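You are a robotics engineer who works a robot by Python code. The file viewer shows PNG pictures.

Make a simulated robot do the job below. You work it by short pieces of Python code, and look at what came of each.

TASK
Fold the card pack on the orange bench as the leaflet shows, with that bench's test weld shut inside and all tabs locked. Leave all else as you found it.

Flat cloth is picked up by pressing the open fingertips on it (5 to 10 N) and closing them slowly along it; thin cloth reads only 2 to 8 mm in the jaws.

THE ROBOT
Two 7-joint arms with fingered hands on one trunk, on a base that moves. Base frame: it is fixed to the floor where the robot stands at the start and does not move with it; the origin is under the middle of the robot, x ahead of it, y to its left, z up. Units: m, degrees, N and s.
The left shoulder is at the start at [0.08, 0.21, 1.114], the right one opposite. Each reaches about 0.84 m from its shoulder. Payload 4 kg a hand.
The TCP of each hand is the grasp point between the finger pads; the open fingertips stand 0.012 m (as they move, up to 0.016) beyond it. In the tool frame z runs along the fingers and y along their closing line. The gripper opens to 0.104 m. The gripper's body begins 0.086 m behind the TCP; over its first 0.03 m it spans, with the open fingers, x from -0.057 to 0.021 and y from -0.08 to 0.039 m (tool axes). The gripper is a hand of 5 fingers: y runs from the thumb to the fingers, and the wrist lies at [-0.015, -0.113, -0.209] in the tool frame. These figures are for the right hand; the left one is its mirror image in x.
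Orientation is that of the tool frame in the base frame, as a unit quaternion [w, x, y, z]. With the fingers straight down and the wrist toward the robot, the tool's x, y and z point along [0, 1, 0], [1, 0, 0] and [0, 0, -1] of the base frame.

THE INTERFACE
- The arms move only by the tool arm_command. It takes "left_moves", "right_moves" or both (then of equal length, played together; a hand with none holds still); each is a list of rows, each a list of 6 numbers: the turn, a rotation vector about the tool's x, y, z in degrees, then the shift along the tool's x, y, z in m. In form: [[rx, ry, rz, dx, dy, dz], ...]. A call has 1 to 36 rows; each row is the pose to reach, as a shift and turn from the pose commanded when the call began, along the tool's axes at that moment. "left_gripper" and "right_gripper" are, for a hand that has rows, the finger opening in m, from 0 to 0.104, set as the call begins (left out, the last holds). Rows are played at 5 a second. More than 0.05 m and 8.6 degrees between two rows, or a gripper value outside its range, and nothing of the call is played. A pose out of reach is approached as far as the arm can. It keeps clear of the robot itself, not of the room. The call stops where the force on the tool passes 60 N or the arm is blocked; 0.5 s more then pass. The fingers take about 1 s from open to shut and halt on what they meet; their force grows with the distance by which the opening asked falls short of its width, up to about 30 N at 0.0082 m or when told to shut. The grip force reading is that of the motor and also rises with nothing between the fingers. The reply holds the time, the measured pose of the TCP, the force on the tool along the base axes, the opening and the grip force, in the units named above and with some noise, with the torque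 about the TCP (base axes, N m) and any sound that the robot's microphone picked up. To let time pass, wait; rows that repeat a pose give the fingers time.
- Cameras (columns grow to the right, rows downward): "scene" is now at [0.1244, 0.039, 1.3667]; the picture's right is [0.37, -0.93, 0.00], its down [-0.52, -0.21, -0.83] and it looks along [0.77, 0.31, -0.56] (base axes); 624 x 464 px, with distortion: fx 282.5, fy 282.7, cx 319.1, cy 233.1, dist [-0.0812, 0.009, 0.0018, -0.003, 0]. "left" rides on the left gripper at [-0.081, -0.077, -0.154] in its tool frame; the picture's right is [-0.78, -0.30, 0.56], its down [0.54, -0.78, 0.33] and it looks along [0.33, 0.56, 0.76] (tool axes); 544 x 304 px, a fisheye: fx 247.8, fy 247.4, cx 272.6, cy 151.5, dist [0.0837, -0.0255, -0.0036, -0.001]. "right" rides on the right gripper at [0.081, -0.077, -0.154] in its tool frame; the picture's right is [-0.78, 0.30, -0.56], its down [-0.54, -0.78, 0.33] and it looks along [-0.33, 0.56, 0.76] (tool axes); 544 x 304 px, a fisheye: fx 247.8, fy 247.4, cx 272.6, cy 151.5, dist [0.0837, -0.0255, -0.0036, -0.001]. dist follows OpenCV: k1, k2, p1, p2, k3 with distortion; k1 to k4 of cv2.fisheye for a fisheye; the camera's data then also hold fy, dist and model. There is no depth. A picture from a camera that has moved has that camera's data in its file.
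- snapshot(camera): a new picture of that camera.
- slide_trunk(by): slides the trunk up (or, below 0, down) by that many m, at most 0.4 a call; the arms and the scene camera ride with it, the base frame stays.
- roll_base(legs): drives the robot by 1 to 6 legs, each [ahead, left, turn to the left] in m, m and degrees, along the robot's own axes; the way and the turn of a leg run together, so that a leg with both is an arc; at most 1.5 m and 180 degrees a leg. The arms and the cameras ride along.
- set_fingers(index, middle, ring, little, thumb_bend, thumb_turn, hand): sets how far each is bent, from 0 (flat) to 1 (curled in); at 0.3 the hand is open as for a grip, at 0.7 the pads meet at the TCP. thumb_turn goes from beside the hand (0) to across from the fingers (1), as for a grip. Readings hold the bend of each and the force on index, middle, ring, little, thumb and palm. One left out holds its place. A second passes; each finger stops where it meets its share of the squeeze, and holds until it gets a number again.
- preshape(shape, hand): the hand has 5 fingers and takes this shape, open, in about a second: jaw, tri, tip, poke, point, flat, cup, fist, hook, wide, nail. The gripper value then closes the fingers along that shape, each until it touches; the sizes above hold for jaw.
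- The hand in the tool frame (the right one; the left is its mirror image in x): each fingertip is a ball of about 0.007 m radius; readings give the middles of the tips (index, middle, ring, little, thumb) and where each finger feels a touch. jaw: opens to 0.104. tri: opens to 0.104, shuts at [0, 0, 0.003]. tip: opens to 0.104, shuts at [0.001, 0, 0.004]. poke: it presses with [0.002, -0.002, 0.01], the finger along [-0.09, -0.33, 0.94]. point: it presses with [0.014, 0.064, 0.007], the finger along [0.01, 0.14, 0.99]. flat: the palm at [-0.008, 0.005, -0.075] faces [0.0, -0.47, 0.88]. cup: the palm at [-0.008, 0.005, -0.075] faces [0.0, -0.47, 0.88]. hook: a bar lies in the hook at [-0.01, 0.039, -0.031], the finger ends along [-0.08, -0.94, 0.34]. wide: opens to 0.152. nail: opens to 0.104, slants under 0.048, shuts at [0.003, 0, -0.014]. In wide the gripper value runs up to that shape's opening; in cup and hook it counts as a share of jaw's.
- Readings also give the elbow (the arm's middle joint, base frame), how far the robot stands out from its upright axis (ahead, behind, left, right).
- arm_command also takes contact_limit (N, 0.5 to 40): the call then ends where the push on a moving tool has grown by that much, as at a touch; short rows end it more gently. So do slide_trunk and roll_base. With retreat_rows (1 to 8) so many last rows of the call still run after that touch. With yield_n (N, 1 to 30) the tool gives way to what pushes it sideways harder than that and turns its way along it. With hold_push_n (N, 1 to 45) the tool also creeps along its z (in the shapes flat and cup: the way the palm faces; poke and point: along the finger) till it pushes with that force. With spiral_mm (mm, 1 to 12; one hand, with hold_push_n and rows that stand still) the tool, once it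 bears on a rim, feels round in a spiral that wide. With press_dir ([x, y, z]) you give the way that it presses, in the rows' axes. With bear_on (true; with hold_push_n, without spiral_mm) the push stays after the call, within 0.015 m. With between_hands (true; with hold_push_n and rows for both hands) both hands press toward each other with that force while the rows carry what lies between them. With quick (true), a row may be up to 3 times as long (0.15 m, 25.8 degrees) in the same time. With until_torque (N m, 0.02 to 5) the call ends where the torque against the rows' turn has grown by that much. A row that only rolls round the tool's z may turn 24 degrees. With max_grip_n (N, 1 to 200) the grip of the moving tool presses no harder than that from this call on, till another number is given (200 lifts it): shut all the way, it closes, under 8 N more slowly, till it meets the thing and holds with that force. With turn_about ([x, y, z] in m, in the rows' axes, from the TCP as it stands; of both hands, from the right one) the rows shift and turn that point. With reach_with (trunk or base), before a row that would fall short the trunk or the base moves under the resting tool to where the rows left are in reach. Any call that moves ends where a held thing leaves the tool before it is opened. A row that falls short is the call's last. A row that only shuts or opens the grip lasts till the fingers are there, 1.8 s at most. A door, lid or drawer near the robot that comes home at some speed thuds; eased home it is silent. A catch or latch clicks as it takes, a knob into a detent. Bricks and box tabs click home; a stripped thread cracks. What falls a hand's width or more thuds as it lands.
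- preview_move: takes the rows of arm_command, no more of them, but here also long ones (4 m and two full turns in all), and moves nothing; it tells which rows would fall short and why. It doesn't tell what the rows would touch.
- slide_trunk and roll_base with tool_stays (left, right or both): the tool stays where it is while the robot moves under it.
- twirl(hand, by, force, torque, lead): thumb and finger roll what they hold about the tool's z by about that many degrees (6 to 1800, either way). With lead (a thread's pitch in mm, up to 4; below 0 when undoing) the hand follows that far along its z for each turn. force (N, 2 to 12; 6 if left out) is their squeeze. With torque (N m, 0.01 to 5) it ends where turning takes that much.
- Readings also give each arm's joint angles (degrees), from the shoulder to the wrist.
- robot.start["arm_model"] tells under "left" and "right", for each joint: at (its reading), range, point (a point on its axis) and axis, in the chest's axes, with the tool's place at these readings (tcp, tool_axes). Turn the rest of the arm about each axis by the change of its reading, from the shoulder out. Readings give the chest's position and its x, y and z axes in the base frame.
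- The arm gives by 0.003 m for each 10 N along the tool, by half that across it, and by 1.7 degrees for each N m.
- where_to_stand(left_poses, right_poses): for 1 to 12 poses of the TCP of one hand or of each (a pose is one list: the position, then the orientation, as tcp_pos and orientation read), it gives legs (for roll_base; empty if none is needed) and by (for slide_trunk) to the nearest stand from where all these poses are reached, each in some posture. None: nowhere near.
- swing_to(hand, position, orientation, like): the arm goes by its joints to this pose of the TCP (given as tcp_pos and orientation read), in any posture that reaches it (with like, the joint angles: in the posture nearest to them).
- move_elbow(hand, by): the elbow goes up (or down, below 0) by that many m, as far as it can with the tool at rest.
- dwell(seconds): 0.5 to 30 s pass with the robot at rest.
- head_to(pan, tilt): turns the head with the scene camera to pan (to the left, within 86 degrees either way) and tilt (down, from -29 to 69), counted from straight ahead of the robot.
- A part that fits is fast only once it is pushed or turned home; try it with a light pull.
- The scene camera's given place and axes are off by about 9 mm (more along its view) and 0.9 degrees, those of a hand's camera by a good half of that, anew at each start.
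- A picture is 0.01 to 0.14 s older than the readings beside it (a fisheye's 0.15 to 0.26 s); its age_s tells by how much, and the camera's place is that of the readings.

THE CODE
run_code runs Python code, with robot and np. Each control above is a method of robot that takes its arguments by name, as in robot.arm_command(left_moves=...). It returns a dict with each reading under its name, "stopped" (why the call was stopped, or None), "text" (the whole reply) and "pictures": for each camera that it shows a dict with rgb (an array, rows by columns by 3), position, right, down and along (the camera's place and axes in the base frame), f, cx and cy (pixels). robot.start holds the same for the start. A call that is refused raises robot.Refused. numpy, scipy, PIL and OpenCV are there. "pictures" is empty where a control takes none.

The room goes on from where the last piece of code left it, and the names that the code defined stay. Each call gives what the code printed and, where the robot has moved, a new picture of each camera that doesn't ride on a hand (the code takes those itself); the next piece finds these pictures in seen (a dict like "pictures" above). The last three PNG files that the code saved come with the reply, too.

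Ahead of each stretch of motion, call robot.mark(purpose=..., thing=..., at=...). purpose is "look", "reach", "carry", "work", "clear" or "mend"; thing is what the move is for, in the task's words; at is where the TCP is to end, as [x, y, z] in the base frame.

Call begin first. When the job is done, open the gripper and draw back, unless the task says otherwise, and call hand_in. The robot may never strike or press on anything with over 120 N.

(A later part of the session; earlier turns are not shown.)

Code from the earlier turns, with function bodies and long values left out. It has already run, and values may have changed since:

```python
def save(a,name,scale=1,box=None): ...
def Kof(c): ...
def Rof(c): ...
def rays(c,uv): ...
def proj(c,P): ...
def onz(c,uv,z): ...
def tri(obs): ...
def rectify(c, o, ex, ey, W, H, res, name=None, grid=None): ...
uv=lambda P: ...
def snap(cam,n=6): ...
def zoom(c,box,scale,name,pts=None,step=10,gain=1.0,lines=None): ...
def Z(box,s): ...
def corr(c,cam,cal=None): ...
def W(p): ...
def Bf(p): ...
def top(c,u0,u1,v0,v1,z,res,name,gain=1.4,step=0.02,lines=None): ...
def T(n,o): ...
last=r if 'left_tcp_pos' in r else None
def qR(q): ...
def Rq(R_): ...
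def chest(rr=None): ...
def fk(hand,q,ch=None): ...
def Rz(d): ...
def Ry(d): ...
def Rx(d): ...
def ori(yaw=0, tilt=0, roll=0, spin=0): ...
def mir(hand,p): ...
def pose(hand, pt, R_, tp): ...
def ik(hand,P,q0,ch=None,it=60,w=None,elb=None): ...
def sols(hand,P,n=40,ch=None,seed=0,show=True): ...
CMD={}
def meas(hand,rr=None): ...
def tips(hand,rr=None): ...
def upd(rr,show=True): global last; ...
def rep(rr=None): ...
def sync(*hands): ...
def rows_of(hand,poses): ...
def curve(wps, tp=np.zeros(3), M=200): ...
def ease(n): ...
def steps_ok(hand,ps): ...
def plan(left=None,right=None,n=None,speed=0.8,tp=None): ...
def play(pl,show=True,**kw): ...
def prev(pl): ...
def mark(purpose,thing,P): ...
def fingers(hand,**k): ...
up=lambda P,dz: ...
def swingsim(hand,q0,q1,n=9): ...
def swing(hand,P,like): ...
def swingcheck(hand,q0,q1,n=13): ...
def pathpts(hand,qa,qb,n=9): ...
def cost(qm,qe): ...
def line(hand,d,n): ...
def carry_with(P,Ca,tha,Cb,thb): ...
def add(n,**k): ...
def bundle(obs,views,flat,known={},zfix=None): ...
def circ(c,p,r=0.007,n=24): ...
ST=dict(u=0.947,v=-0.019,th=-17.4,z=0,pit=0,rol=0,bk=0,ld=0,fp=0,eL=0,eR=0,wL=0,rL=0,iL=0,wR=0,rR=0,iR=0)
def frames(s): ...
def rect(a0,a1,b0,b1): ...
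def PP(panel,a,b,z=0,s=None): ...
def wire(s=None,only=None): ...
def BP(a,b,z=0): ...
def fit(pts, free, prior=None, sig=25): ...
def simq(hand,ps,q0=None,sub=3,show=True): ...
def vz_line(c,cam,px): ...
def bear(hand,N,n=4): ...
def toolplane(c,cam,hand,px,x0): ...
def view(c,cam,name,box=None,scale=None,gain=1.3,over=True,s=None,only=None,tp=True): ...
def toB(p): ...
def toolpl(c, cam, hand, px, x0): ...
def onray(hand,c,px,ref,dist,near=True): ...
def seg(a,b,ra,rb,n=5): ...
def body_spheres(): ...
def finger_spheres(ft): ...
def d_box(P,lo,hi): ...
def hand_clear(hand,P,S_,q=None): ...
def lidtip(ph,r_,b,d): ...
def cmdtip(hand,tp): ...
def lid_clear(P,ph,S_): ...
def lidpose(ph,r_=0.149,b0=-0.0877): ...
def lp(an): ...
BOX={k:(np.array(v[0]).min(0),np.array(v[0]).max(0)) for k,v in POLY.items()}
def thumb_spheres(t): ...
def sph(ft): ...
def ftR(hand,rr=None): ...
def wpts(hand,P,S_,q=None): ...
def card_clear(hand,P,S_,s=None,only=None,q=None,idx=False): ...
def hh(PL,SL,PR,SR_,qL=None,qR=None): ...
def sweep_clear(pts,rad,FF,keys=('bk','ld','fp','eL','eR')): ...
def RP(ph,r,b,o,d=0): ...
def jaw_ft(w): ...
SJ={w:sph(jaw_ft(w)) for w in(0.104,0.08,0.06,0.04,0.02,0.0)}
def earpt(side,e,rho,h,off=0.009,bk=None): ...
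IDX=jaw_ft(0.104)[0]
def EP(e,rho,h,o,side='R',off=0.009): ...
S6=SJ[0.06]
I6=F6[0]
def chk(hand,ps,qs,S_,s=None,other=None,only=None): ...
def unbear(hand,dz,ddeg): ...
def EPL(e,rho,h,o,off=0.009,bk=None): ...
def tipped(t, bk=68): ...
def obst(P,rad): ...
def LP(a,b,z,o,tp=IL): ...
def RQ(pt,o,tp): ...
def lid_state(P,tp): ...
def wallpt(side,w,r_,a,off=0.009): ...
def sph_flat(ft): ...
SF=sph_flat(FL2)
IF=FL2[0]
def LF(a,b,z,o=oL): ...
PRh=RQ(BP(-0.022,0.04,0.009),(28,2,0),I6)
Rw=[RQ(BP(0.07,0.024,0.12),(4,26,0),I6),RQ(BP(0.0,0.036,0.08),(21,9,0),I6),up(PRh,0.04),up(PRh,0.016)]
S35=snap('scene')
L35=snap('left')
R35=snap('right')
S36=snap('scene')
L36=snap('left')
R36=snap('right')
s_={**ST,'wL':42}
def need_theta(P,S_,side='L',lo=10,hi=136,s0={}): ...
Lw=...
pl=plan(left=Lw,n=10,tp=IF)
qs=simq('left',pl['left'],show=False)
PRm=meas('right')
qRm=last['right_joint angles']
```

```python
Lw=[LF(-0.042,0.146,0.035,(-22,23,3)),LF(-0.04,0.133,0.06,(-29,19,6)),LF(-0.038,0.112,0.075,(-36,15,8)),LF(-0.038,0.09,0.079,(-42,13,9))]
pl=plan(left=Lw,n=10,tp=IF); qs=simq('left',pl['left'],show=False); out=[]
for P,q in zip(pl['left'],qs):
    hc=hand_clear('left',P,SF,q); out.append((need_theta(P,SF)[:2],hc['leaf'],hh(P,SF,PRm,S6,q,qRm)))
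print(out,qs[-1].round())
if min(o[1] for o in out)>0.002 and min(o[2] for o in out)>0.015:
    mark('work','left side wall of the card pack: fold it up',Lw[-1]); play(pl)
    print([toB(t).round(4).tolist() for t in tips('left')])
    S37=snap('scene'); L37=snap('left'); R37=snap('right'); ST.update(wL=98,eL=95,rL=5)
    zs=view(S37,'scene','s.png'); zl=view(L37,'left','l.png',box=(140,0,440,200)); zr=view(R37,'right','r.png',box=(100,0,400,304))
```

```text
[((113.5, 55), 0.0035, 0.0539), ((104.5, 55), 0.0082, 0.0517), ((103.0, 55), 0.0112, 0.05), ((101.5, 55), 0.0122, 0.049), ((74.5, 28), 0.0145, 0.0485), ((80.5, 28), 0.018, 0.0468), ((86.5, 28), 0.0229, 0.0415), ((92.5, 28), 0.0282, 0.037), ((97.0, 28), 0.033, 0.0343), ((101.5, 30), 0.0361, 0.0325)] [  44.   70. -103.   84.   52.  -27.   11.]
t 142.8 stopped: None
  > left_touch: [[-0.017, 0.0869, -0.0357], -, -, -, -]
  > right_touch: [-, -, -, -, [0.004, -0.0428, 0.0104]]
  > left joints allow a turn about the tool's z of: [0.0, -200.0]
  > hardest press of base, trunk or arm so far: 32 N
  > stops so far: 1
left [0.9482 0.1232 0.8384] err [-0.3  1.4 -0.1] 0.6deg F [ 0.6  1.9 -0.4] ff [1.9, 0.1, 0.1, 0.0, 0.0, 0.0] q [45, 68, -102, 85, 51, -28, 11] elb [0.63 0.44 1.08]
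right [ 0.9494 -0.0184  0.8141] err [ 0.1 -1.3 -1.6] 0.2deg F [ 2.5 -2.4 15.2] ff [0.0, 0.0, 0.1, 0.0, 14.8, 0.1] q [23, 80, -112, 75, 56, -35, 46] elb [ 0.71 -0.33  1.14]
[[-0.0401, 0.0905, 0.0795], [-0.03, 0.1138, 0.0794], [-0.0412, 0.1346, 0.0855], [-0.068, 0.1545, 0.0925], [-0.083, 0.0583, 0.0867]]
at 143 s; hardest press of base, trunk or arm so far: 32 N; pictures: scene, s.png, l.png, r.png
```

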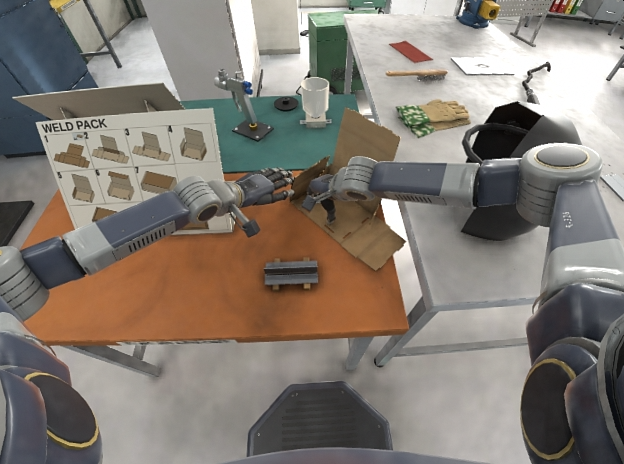

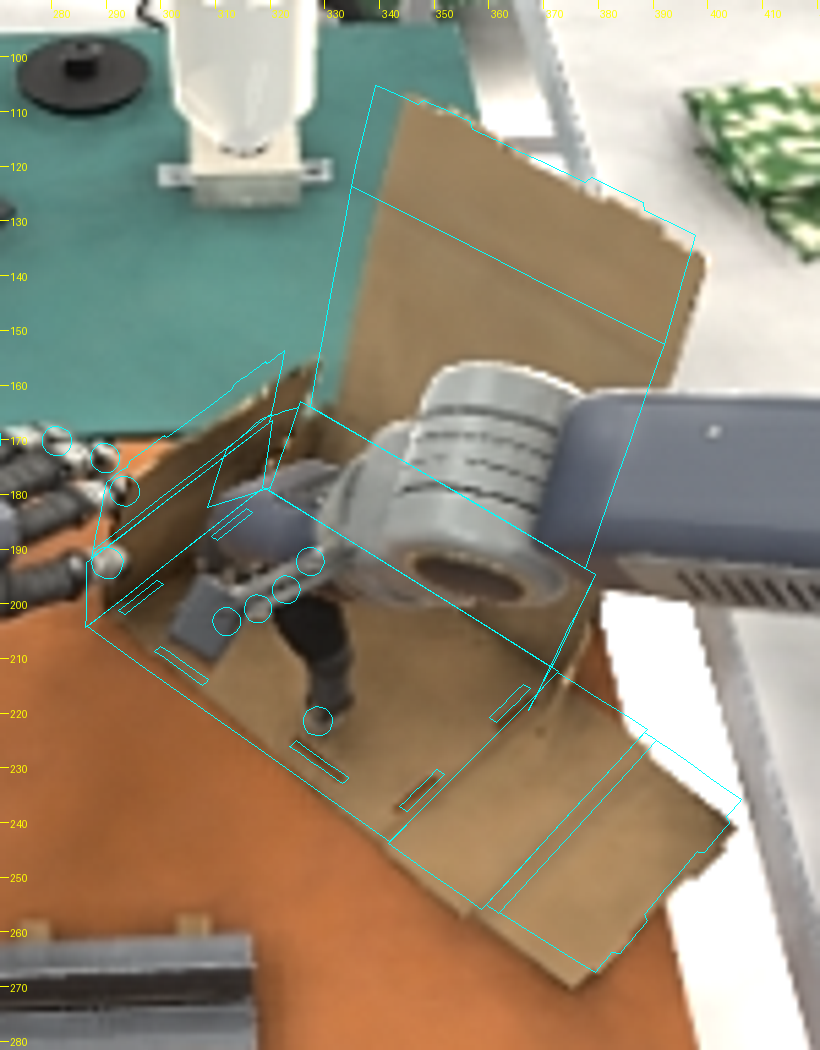

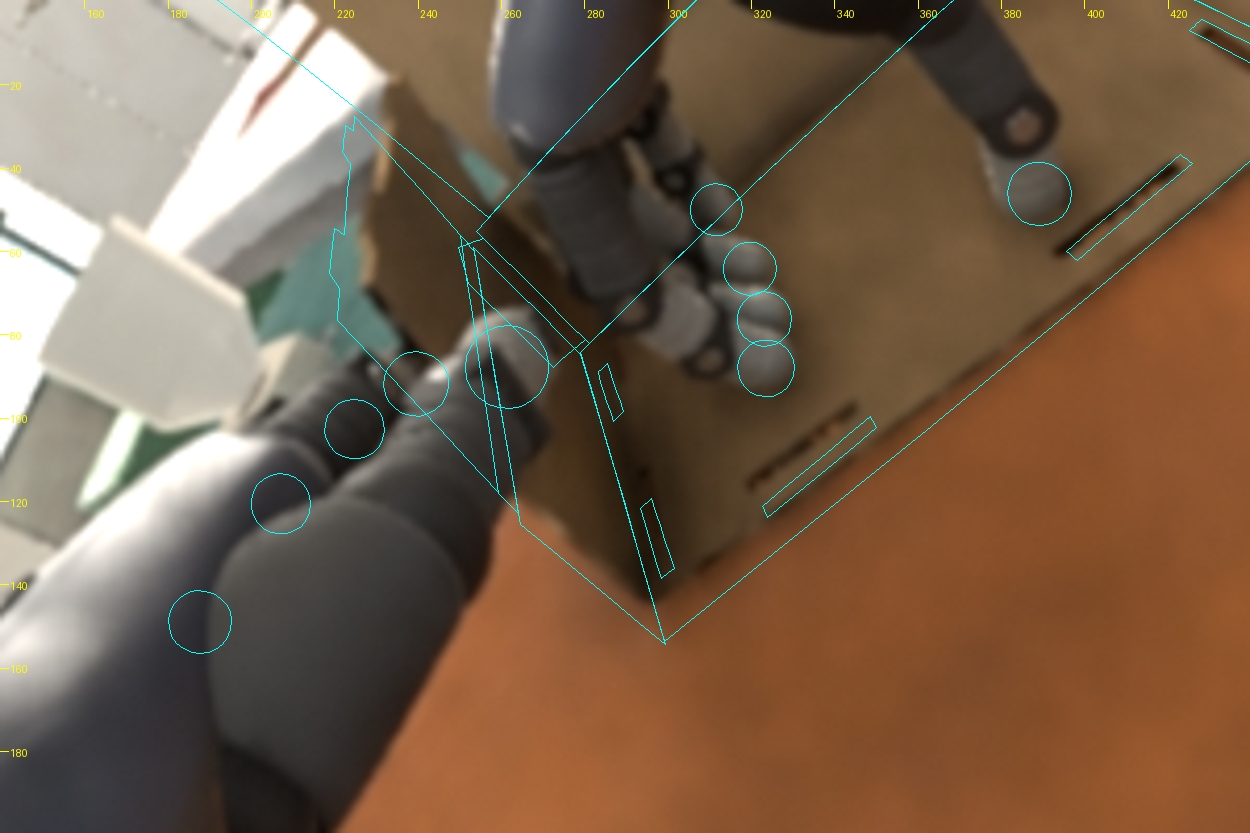

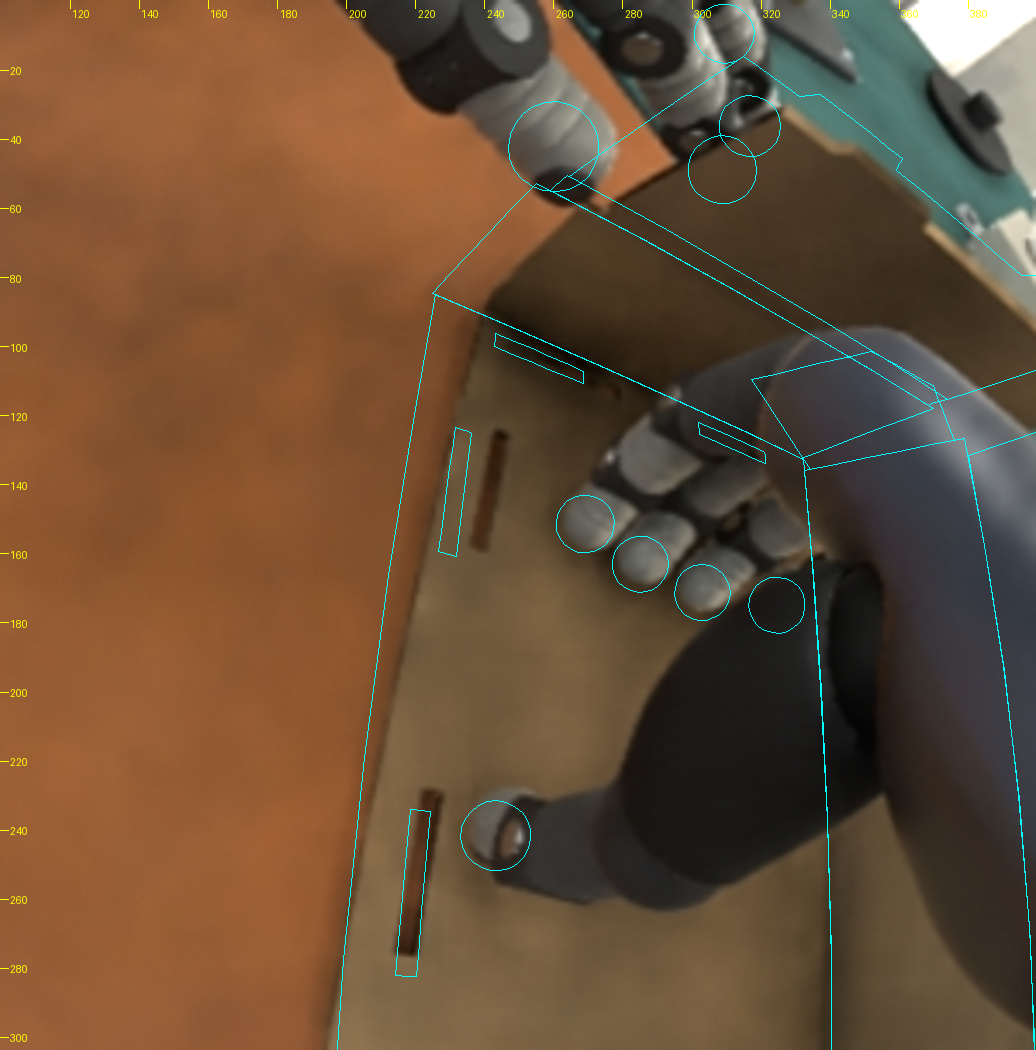

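```python
ST.update(th=-47.5)
pts=[(S37,'scene',zs(*px),pn,a,b) for px,pn,a,b in(((572,989),'iR',-0.0645,-0.0495),((737,828),'iR',0.064,-0.0495),((408,94),'fp',0.05,0.0877),((707,259),'fp',0.05,-0.0877),((464,917),'wR',-0.0685,-0.0535),((320,358),'iL',0.064,0.0495))]
pts+=[(R37,'right',zr(*px),pn,a,b) for px,pn,a,b in(((491,490),'base',-0.0545,0.045),((419,873),'base',-0.0545,-0.045),((786,108),'iL',-0.0645,0.0495),((487,302),'base',-0.0675,0.0985))]
pts+=[(L37,'left',zl(*px),pn,a,b) for px,pn,a,b in(((802,448),'base',-0.0545,0.045),((1117,211),'base',-0.0545,-0.045),((398,78),'iL',0.064,0.0495),((650,598),'base',-0.0675,0.0985))]
fit(pts,['u','v','th','wL','rL','bk'])
piv=tips('right')[4].copy(); print('pivot',toB(piv))
def rot_about(P,c,deg,lag=0,tp=None):
    Q=Rz(deg); tip=P[0]+P[1]@tp; tip2=c+Q@(tip-c); R2=Rz(deg-lag)@P[1]; return (tip2-R2@tp,R2)
def st_rot(c,deg):
    o=c+Rz(deg)@(np.array([ST['u'],ST['v'],c[2]])-c); return dict(u=float(o[0]),v=float(o[1]),th=ST['th']+deg)
sync('left'); L0=CMD['left']; PRm=meas('right'); qRm=last['right_joint angles']; q=np.array(last['left_joint angles'])
for d in(8,16,24,32,40,45):
    P=rot_about(L0,piv,d,min(d*0.6,7),mir('left',IF)); q,e=ik('left',P,q); hc=hand_clear('left',P,SF,q); s_=st_rot(piv,d); c=card_clear('right',PRm,S6,s_,('bk','ld','eL','eR','wL','iL')); k=min(c,key=c.get)
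    print(d,hc['leaf'],hc['weld'],hh(P,SF,PRm,S6,q,qRm),k,c[k],q.round(),fk('left',q)[2][3].round(2),{k:round(v,3) for k,v in s_.items()},PP('iR',0.05,-0.0525,0,{**ST,**s_}).round(3))
```

```text
{'u': 0.9693, 'v': -0.0479, 'th': -49.9, 'wL': 93.9, 'rL': 19.1, 'bk': 64.8} res [-1.6  0.8  1.  -0.7 -1.4 -1.5  1.3  0.3 -0.5 -0.2  1.6 -0.9  1.2  1.   0.8  1.7 -2.9 -1.3  0.6  1.5 -1.2  0.1 -0.3  0.3 -0.8 -2.5 -2.   1.7]
pivot [-0.0437 -0.0343  0.0079]
8 0.0412 0.1005 0.0421 iL 0.0308 [  49.   65. -101.   90.   42.  -32.   17.] [0.6  0.44 1.06] {'u': 0.97, 'v': -0.04, 'th': -41.902} [ 0.866 -0.231  0.802]
16 0.0416 0.0913 0.05 iL 0.0333 [  53.   59. -100.   96.   30.  -40.   25.] [0.58 0.44 1.03] {'u': 0.97, 'v': -0.032, 'th': -33.902} [ 0.894 -0.236  0.802]
24 0.0475 0.0759 0.0528 bk 0.0343 [ 54.  51. -99. 103.  16. -51.  34.] [0.56 0.43 1.  ] {'u': 0.969, 'v': -0.025, 'th': -25.902} [ 0.922 -0.237  0.802]
32 0.0538 0.0655 0.0542 bk 0.0305 [  54.   44. -100.  107.    5.  -62.   42.] [0.55 0.41 0.97] {'u': 0.967, 'v': -0.017, 'th': -17.902} [ 0.95  -0.234  0.802]
40 0.0552 0.0599 0.056 bk 0.0282 [  52.   38. -100.  110.   -5.  -73.   49.] [0.54 0.38 0.95] {'u': 0.964, 'v': -0.01, 'th': -9.902} [ 0.977 -0.227  0.802]
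45 0.0563 0.0576 0.0528 bk 0.0268 [ 48.  34. -99. 111. -11. -79.  53.] [0.54 0.37 0.94] {'u': 0.961, 'v': -0.006, 'th': -4.902} [ 0.993 -0.221  0.802]
at 143 s; hardest press of base, trunk or arm so far: 32 N; pictures: none, as the robot has not moved
```

```python
mark('work','card pack: turn it square about the right thumb',rot_about(L0,piv,47,7,mir('left',IF)))
bear('right',7,n=2)
ps=[rot_about(L0,piv,d,min(d*0.6,7),mir('left',IF)) for d in(1.5,4.5,8,11.5,14.5,16)]
play({'left':ps})
S38=snap('scene'); R38=snap('right'); s_={**ST,**st_rot(piv,16)}
zs=view(S38,'scene','s.png',s=s_); zr=view(R38,'right','r.png',box=(100,0,400,304),s=s_)
```

```text
t 143.8 stopped: None
  > left_mean force: [0.16, 1.43, 0.35]
  > left_touch: [[-0.018, 0.0869, -0.0349], -, -, -, -]
  > right_mean force: [2.99, -2.32, 9.71]
  > right_touch: [-, -, -, -, [0.0042, -0.0434, 0.0107]]
  > right joints allow a turn about the tool's z of: [120.0, -10.0]
  > hardest press of base, trunk or arm so far: 32 N
  > stops so far: 1
left [0.9485 0.123  0.8388] err [ 0.2 -0.2  0.4] 0.1deg F [ 0.1  1.4 -0.1] ff [1.9, 0.0, 0.1, 0.0, 0.1, 0.0] q [45, 68, -102, 85, 51, -28, 11] elb [0.62 0.44 1.08]
right [ 0.9502 -0.0203  0.8156] err [ 0.8 -1.9  1.5] 0.3deg F [ 1.3 -2.6  7.4] ff [0.0, 0.1, 0.1, 0.1, 8.1, 0.0] q [23, 80, -112, 75, 56, -35, 47] elb [ 0.71 -0.32  1.14]
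t 145.5 stopped: None
  > left_touch: [[-0.016, 0.1027, -0.0236], -, -, -, -]
  > right_touch: [-, -, -, -, [0.0052, -0.0425, 0.011]]
  > left joints allow a turn about the tool's z of: [20.0, -210.0]
  > hardest press of base, trunk or arm so far: 32 N
  > stops so far: 1
left [0.9083 0.134  0.8386] err [-1.8 -0.6  0.2] 0.6deg F [1.2 1.  0.7] ff [1.9, 0.0, 0.0, 0.0, 0.0, 0.0] q [53, 58, -100, 97, 29, -40, 25] elb [0.58 0.44 1.03]
right [ 0.9452 -0.016   0.8163] err [-4.9  4.3  0.7] 0.4deg F [-3.8  1.1  6.7] ff [0.1, 0.0, 0.0, 0.0, 6.7, 0.0] q [23, 80, -112, 76, 55, -35, 48] elb [ 0.71 -0.33  1.14]
at 146 s; hardest press of base, trunk or arm so far: 32 N; pictures: scene, s.png, r.png
```

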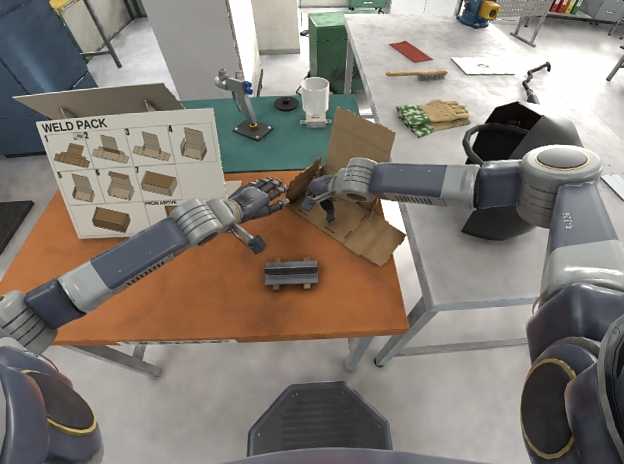

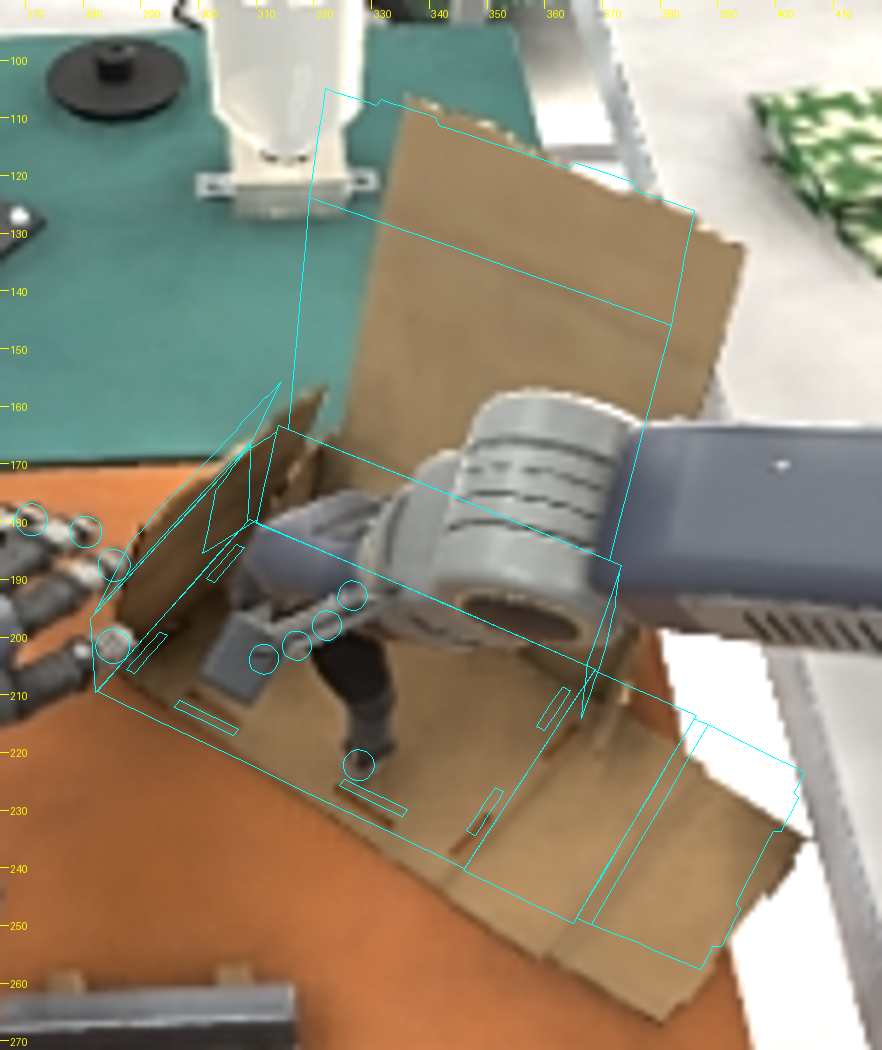

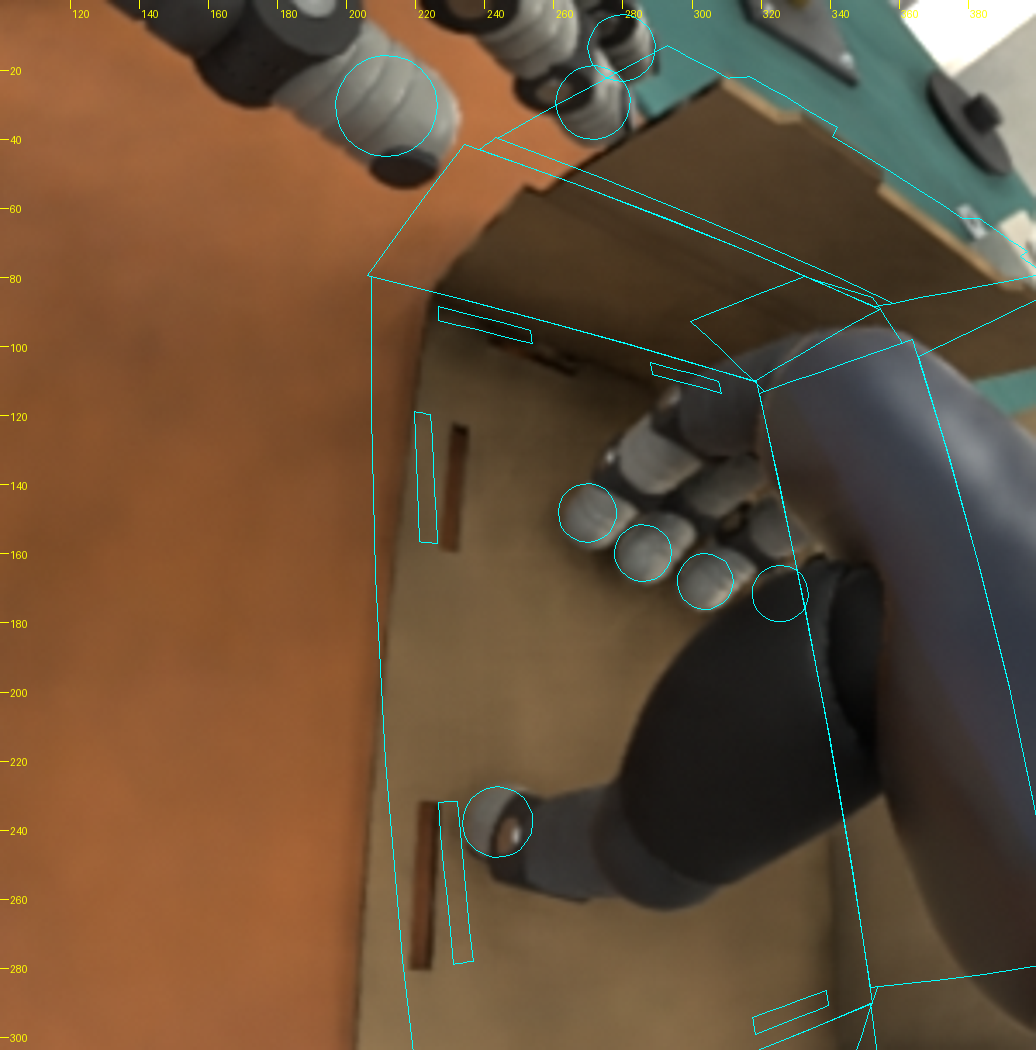

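```python
ST.update(st_rot(piv,7))
pts=[(S38,'scene',zs(*px),pn,a,b) for px,pn,a,b in(((661,1022),'iR',-0.0645,-0.0495),((806,839),'iR',0.064,-0.0495),((406,92),'fp',0.05,0.0877),((746,246),'fp',0.05,-0.0877),((542,959),'wR',-0.0685,-0.0535),((326,385),'iL',0.064,0.0495))]
pts+=[(R38,'right',zr(*px),pn,a,b) for px,pn,a,b in(((456,488),'base',-0.0545,0.045),((426,885),'base',-0.0545,-0.045),((725,78),'iL',-0.0645,0.0495),((433,297),'base',-0.0675,0.0985),((525,186),'wL',-0.0685,0.0535))]
fit(pts,['u','v','th','wL','rL','bk'])
sync('left'); print([toB(t).round(4).tolist() for t in tips('left')])
Lw=[LF(-0.06,0.115,0.088,(-32,12,7)),LF(-0.056,0.152,0.094,(-26,10,5)),LF(-0.054,0.178,0.108,(-22,8,4)),LF(-0.04,0.18,0.135,(-20,6,3))]
pl=plan(left=Lw,n=9,tp=IF); qs=simq('left',pl['left'],show=False); PRm=meas('right'); qRm=last['right_joint angles']
for P,q in zip(pl['left'],qs):
    hc=hand_clear('left',P,SF,q); print(need_theta(P,SF,s0=dict(rL=5)),hc['leaf'],hh(P,SF,PRm,S6,q,qRm),q.round())
```

```text
{'u': 0.9655, 'v': -0.0407, 'th': -43.0, 'wL': 100.1, 'rL': 9.0, 'bk': 63.8} res [-0.2  1.2  1.7 -0.8 -1.  -0.1  1.7  1.   0.2  0.1  2.4 -0.8  0.7 -0.5  0.9  0.5 -2.4 -0.8 -0.2 -1.3  1.5  0.5]
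[[-0.0707, 0.0873, 0.0795], [-0.0644, 0.1107, 0.0803], [-0.0783, 0.13, 0.0862], [-0.1072, 0.1447, 0.0922], [-0.1098, 0.0489, 0.0876]]
(95.5, 30, [-0.066, 0.096, 0.083]) 0.0371 0.0525 [ 52.  60. -99.  95.  33. -39.  24.]
(83.5, 30, [-0.061, 0.112, 0.087]) 0.0266 0.0551 [ 50.  63. -98.  92.  39. -38.  22.]
(76.0, 29, [-0.069, 0.125, 0.097]) 0.0197 0.0597 [ 49.  64. -97.  90.  41. -40.  23.]
(68.5, 29, [-0.068, 0.14, 0.099]) 0.0141 0.0674 [ 48.  65. -95.  89.  42. -41.  24.]
(61.0, 29, [-0.067, 0.156, 0.104]) 0.0085 0.0724 [ 47.  66. -94.  87.  44. -43.  25.]
None -0.0011 0.0776 [ 46.  68. -92.  86.  46. -45.  26.]
None -0.0002 0.0793 [ 44.  70. -90.  85.  48. -48.  27.]
None 0.0038 0.0815 [ 42.  72. -89.  84.  50. -50.  28.]
None 0.0085 0.0821 [ 41.  73. -88.  84.  51. -52.  29.]
at 146 s; hardest press of base, trunk or arm so far: 32 N; pictures: none, as the robot has not moved
```

```python
Lw=[LF(-0.06,0.113,0.088,(-31,12,8)),LF(-0.056,0.145,0.097,(-24,10,9)),LF(-0.052,0.163,0.114,(-20,8,9)),LF(-0.04,0.165,0.137,(-19,5,7))]
pl=plan(left=Lw,n=9,tp=IF); qs=simq('left',pl['left'],show=False)
lf=[hand_clear('left',P,SF,q)['leaf'] for P,q in zip(pl['left'],qs)]; print(lf)
if min(lf)>0.008:
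    mark('clear','left side wall of the card pack: let it spring back',Lw[-1]); play(pl)
    S39=snap('scene'); R39=snap('right'); L39=snap('left'); ST.update(wL=55,rL=4,eL=70)
    zs=view(S39,'scene','s.png'); zr=view(R39,'right','r.png',box=(100,0,400,304)); zl=view(L39,'left','l.png',box=(140,0,480,260))
```

```text
[0.0374, 0.0285, 0.0253, 0.0234, 0.0216, 0.0169, 0.0176, 0.0207, 0.0241]
t 148.3 stopped: None
  > right_touch: [-, -, -, -, [0.0042, -0.0417, 0.0122]]
  > left joints allow a turn about the tool's z of: [120.0, -150.0]
  > hardest press of base, trunk or arm so far: 32 N
  > stops so far: 1
left [0.9658 0.1505 0.9098] err [ 1.6 -1.5  1.2] 0.5deg F [ 1.1 -0.1 -0.6] ff [0.0, 0.0, 0.1, 0.0, 0.0, 0.0] q [38, 71, -85, 88, 43, -61, 32] elb [0.65 0.42 1.08]
right [ 0.9489 -0.0186  0.8157] err [-1.3  1.7  0.1] 0.3deg F [ 1.1 -1.4  6.6] ff [0.0, 0.0, 0.1, 0.0, 6.3, 0.0] q [23, 80, -111, 76, 55, -35, 47] elb [ 0.71 -0.33  1.14]
at 148 s; hardest press of base, trunk or arm so far: 32 N; pictures: scene, s.png, r.png, l.png
```

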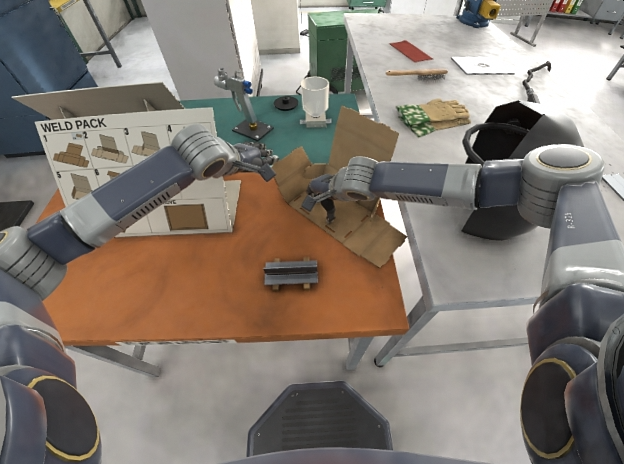

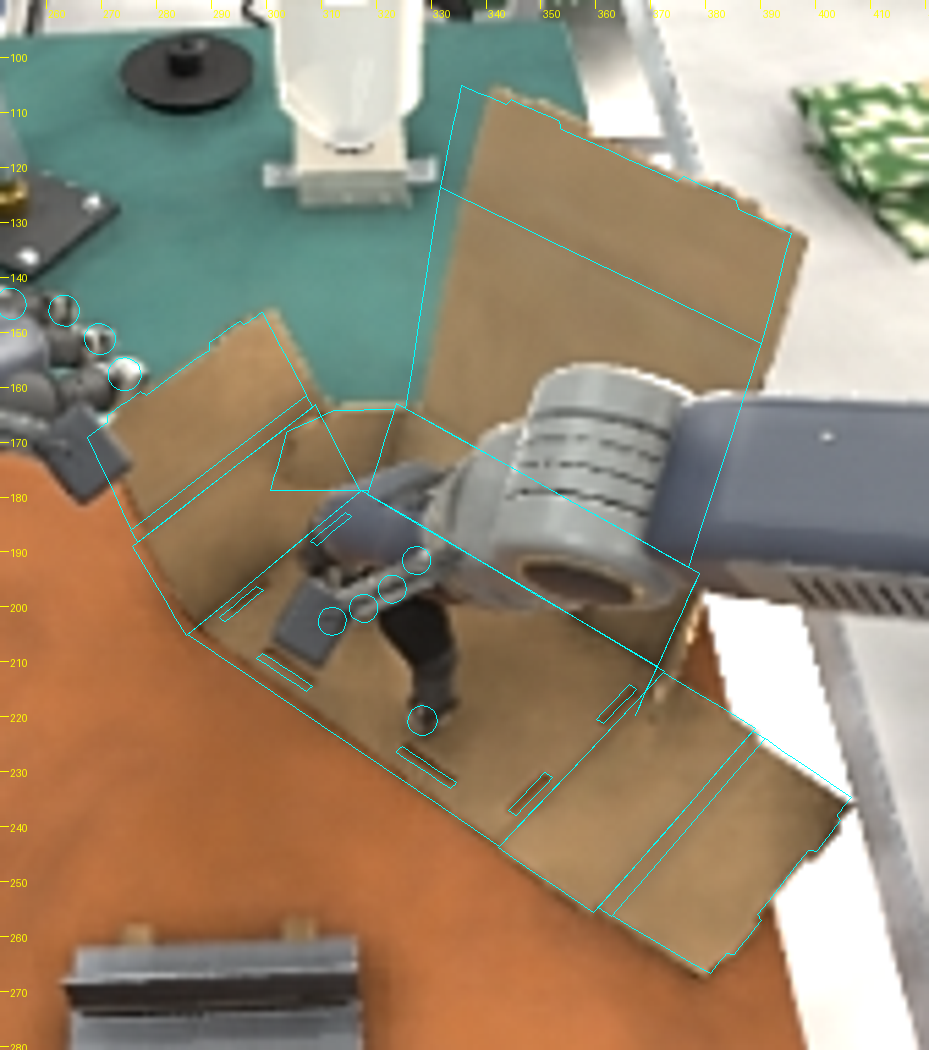

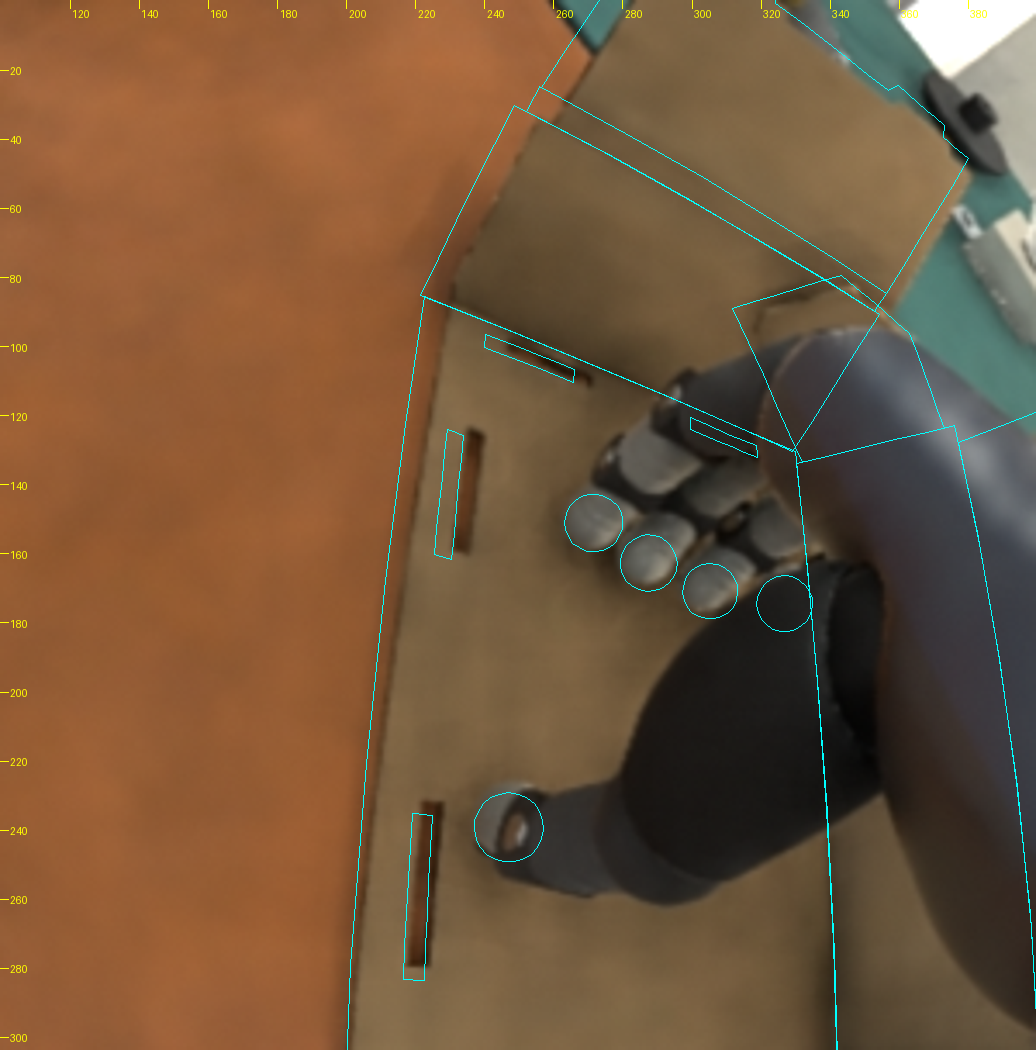

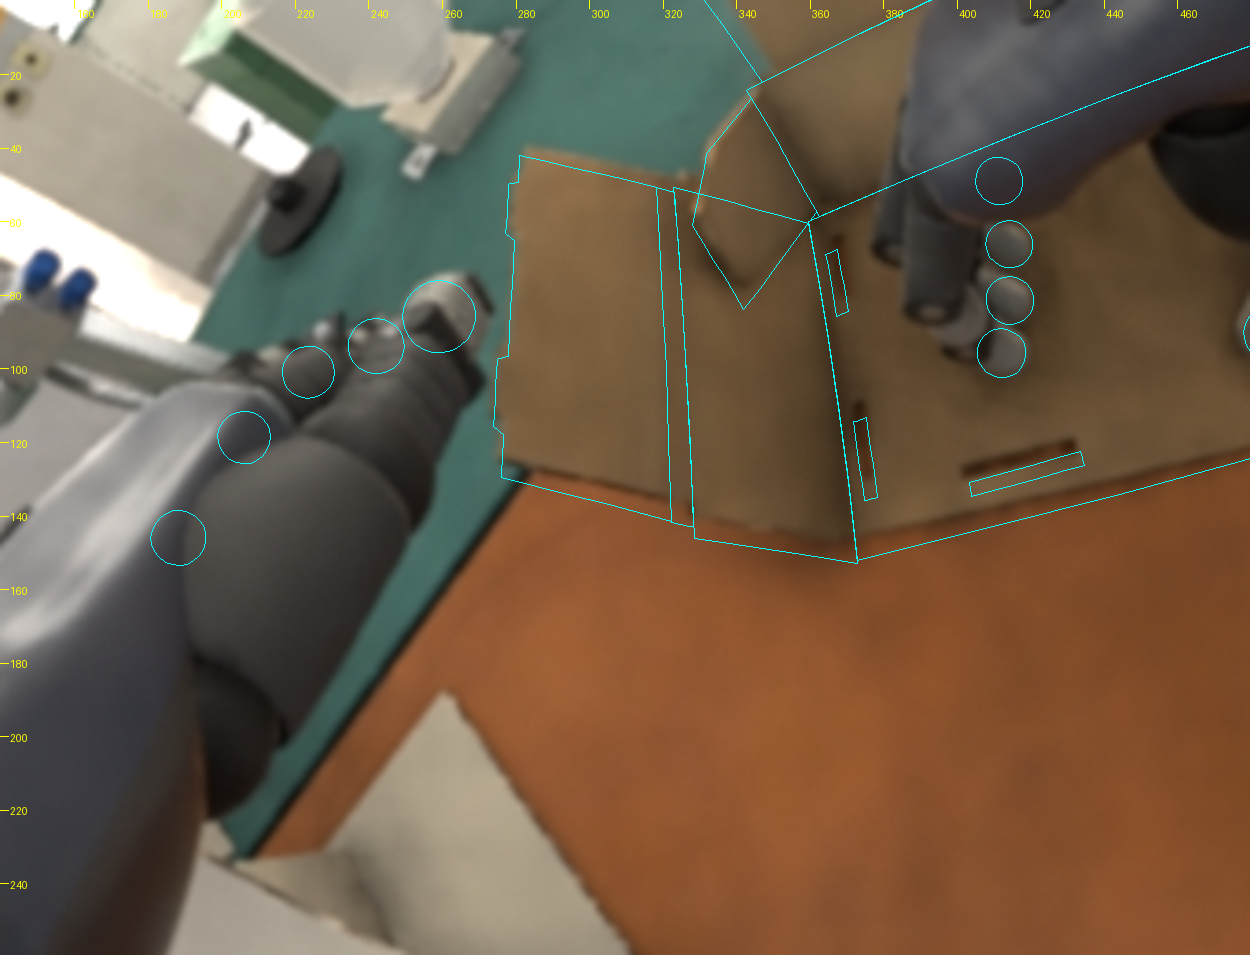

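```python
pts=[(S39,'scene',zs(*px),pn,a,b) for px,pn,a,b in(((706,976),'iR',-0.0645,-0.0495),((851,804),'iR',0.064,-0.0495),((494,88),'fp',0.05,0.0877),((809,239),'fp',0.05,-0.0877),((272,310),'iL',0.064,0.0495))]
pts+=[(R39,'right',zr(*px),pn,a,b) for px,pn,a,b in(((470,491),'base',-0.0545,0.045),((425,883),'base',-0.0545,-0.045),((972,175),'iL',0.064,0.0495),((452,287),'base',-0.0675,0.0985))]
pts+=[(L39,'left',zl(*px),pn,a,b) for px,pn,a,b in(((1020,457),'base',-0.0545,0.045),((527,147),'iL',0.064,0.0495),((502,460),'iL',-0.0645,0.0495),((745,292),'eL',0.002,0.063))]
fit(pts,['u','v','th','wL','rL','bk','eL'])
SJo=SJ[0.104]; sync('left'); PRm=meas('right'); qRm=last['right_joint angles']; piv=tips('right')[4].copy()
print('jaw here',card_clear('left',CMD['left'],SJo,None,('wL','iL')),hh(CMD['left'],SJo,PRm,S6),hand_clear('left',CMD['left'],SJo)['leaf'])
print('corner',toB(PP('iL',0.064,0.0495)),'pivot',toB(piv))
def LJ(a,b,z,o,tp=IDX): return pose('left',BP(a,b,z),ori(*o),tp)
for o in((-22,4,0),(-26,2,0),(-20,8,-5)):
  for b,z in((0.14,0.066),(0.13,0.055)):
    P=LJ(0.078,b,z,o); q,e=ik('left',P,last['left_joint angles']); c=card_clear('left',P,SJo,None,None,q,idx=True); k=sorted(c,key=lambda k:c[k][0])[:3]
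    print(o,b,z,[(i,c[i]) for i in k],hand_clear('left',P,SJo,q)['leaf'],hh(P,SJo,PRm,S6,q,qRm),q.round(),round(e,4))
```

```text
{'u': 0.9684, 'v': -0.0426, 'th': -44.9, 'wL': 42.6, 'rL': 22.4, 'bk': 62.0, 'eL': 71.8} res [-1.9  0.9  0.4 -0.8 -2.3 -1.8  0.7 -0.6  0.7 -0.4 -0.3 -0.5  0.8  0.5  1.2  2.1 -0.9  3.1 -1.5  1.  -0.2 -1.  -1.3  3.5 -0.3 -1.4]
jaw here {'wL': 0.0684, 'iL': 0.0197} 0.0636 0.0264
corner [0.064  0.1618 0.0874] pivot [-0.0418 -0.0324  0.0089]
(-22, 4, 0) 0.14 0.066 [('iL', (0.0006, 45)), ('rL', (0.0203, 30)), ('wL', (0.025, 30))] 0.0791 0.0332 [  6.  72. -77.  42.  57. -45.  18.] 0.0
(-22, 4, 0) 0.13 0.055 [('iL', (-0.0074, 44)), ('rL', (0.0083, 38)), ('wL', (0.0139, 38))] 0.0832 0.0204 [  6.  71. -78.  43.  56. -44.  20.] 0.0
(-26, 2, 0) 0.14 0.066 [('iL', (0.002, 45)), ('rL', (0.0203, 30)), ('wL', (0.025, 30))] 0.0713 0.0422 [  5.  74. -76.  37.  65. -46.   7.] 0.0001
(-26, 2, 0) 0.13 0.055 [('iL', (-0.0062, 44)), ('rL', (0.0091, 38)), ('wL', (0.0143, 38))] 0.0764 0.0293 [  5.  72. -77.  39.  63. -45.  10.] 0.0001
(-20, 8, -5) 0.14 0.066 [('iL', (-0.0005, 37)), ('rL', (0.02, 38)), ('wL', (0.025, 30))] 0.065 0.0263 [ 10.  69. -77.  46.  55. -40.  22.] 0.0
(-20, 8, -5) 0.13 0.055 [('iL', (-0.0084, 44)), ('rL', (0.0069, 38)), ('wL', (0.0124, 38))] 0.0721 0.0145 [  9.  68. -77.  47.  53. -40.  25.] 0.0
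at 148 s; hardest press of base, trunk or arm so far: 32 N; pictures: none, as the robot has not moved
```

```python
Ph=LJ(0.088,0.133,0.056,(-24,3,0)); tpI=mir('left',IDX)
Lw=[LJ(0.04,0.14,0.118,(-22,3,2)),LJ(0.09,0.135,0.10,(-24,3,0)),Ph]
pl=plan(left=Lw,speed=0.6,tp=IDX); qs=simq('left',pl['left'],show=False); chk('left',pl['left'],qs,SJo,None,(PRm,S6,qRm))
q=qs[-1]; Pc=LJ(0.082,0.133,0.056,(-24,3,0))
for d in(10,20,30,38,43):
    P=rot_about(Pc,piv,d,d*0.3,tpI); q,e=ik('left',P,q); hc=hand_clear('left',P,SJo,q); s_=st_rot(piv,d); c=card_clear('right',PRm,S6,s_,('bk','ld','eL','eR','wL','iL')); k=min(c,key=c.get)
    print(d,hc['leaf'],hh(P,SJo,PRm,S6,q,qRm),card_clear('left',P,SJo,s_,('wL','iL','ld','eL'),idx=True),'R',k,c[k],q.round(),PP('iR',0.05,-0.0525,0,{**ST,**s_}).round(3))
```

```text
iL 0.0167 leaf 0.033 hh 0.0621 [35, 72, -84, 84, 44, -60, 32] 
  iL 0.0197 leaf 0.0468 hh 0.0636 [30, 73, -82, 78, 47, -59, 30] 
  iL 0.0213 leaf 0.0594 hh 0.0703 [25, 74, -81, 71, 50, -58, 28] 
  iL 0.0219 leaf 0.0774 hh 0.0719 [19, 75, -79, 64, 53, -56, 25] 
  iL 0.022 leaf 0.0842 hh 0.0569 [14, 76, -78, 56, 56, -55, 22] 
  iL 0.0171 leaf 0.0831 hh 0.0456 [7, 77, -76, 44, 60, -51, 16] 
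  iL 0.01 bench 0.0829 hh 0.0432 [4, 76, -75, 38, 62, -48, 12] 
  iL 0.0052 bench 0.0605 hh 0.0325 [3, 74, -75, 37, 61, -46, 12] 
  iL 0.0022 bench 0.0447 hh 0.027 [3, 72, -76, 36, 61, -44, 12] 
10 0.0673 0.038 {'ld': (0.0399, 30), 'eL': (0.0245, 30), 'wL': (0.0181, 38), 'iL': (-0.0021, 44)} R bk 0.0405 [ 11.  71. -80.  48.  52. -48.  27.] [ 0.889 -0.235  0.802]
20 0.0731 0.0484 {'ld': (0.0399, 30), 'eL': (0.0245, 30), 'wL': (0.0185, 38), 'iL': (-0.0004, 44)} R bk 0.0345 [ 16.  70. -83.  57.  45. -52.  40.] [ 0.924 -0.237  0.802]
30 0.0541 0.0567 {'ld': (0.0399, 30), 'eL': (0.0245, 30), 'wL': (0.0186, 55), 'iL': (0.0014, 44)} R bk 0.0305 [ 21.  69. -84.  65.  39. -58.  51.] [ 0.959 -0.233  0.802]
38 0.0394 0.0473 {'ld': (0.0399, 30), 'eL': (0.0245, 30), 'wL': (0.0152, 55), 'iL': (0.0028, 44)} R bk 0.0277 [ 24.  68. -85.  72.  34. -63.  59.] [ 0.985 -0.225  0.802]
43 0.0298 0.041 {'ld': (0.0399, 30), 'eL': (0.0245, 30), 'wL': (0.0131, 55), 'iL': (0.0037, 44)} R bk 0.0264 [ 26.  67. -86.  76.  32. -67.  63.] [ 1.002 -0.218  0.802]
at 148 s; hardest press of base, trunk or arm so far: 32 N; pictures: none, as the robot has not moved
```

```python
Ph=LJ(0.087,0.131,0.047,(-24,2,0))
Lw=[LJ(0.04,0.14,0.118,(-22,3,2)),LJ(0.091,0.134,0.098,(-24,2,0)),Ph]
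mark('reach','card pack: far edge of the left wall, to turn the pack square',Ph)
upd(robot.preshape(shape='jaw',hand='left'),False)
pl=plan(left=Lw,speed=0.6,tp=IDX); play(pl)
print([toB(t).round(4).tolist() for t in tips('left')],last['left_shape'],last['left_grip_width'])
S40=snap('scene'); L40=snap('left')
zs=view(S40,'scene','s.png'); zl=view(L40,'left','l.png',box=(140,0,480,304))
```

```text
t 151.5 stopped: None
  > right_touch: [-, -, -, -, [0.0034, -0.0434, 0.0113]]
  > left joints allow a turn about the tool's z of: [30.0, -60.0]
  > hardest press of base, trunk or arm so far: 32 N
  > stops so far: 1
left [1.07   0.0161 0.8504] err [-0.9 -2.1 -0.4] 0.1deg F [0.2 1.6 0.1] ff [0.1, 0.1, 0.0, 0.1, 0.0, 0.1] q [2, 72, -76, 36, 60, -45, 13] elb [0.72 0.25 1.09]
right [ 0.9474 -0.018   0.8152] err [-2.8  2.3 -0.4] 0.5deg F [-1.   0.2  5.5] ff [0.1, 0.1, 0.0, 0.1, 6.2, 0.1] q [23, 80, -112, 76, 55, -35, 48] elb [ 0.71 -0.33  1.14]
[[0.0875, 0.1286, 0.0475], [0.0811, 0.1444, 0.0457], [0.0762, 0.1605, 0.0494], [0.0682, 0.1733, 0.0692], [-0.0259, 0.0912, 0.0455]] jaw 0.0973
at 152 s; hardest press of base, trunk or arm so far: 32 N; pictures: scene, s.png, l.png
```

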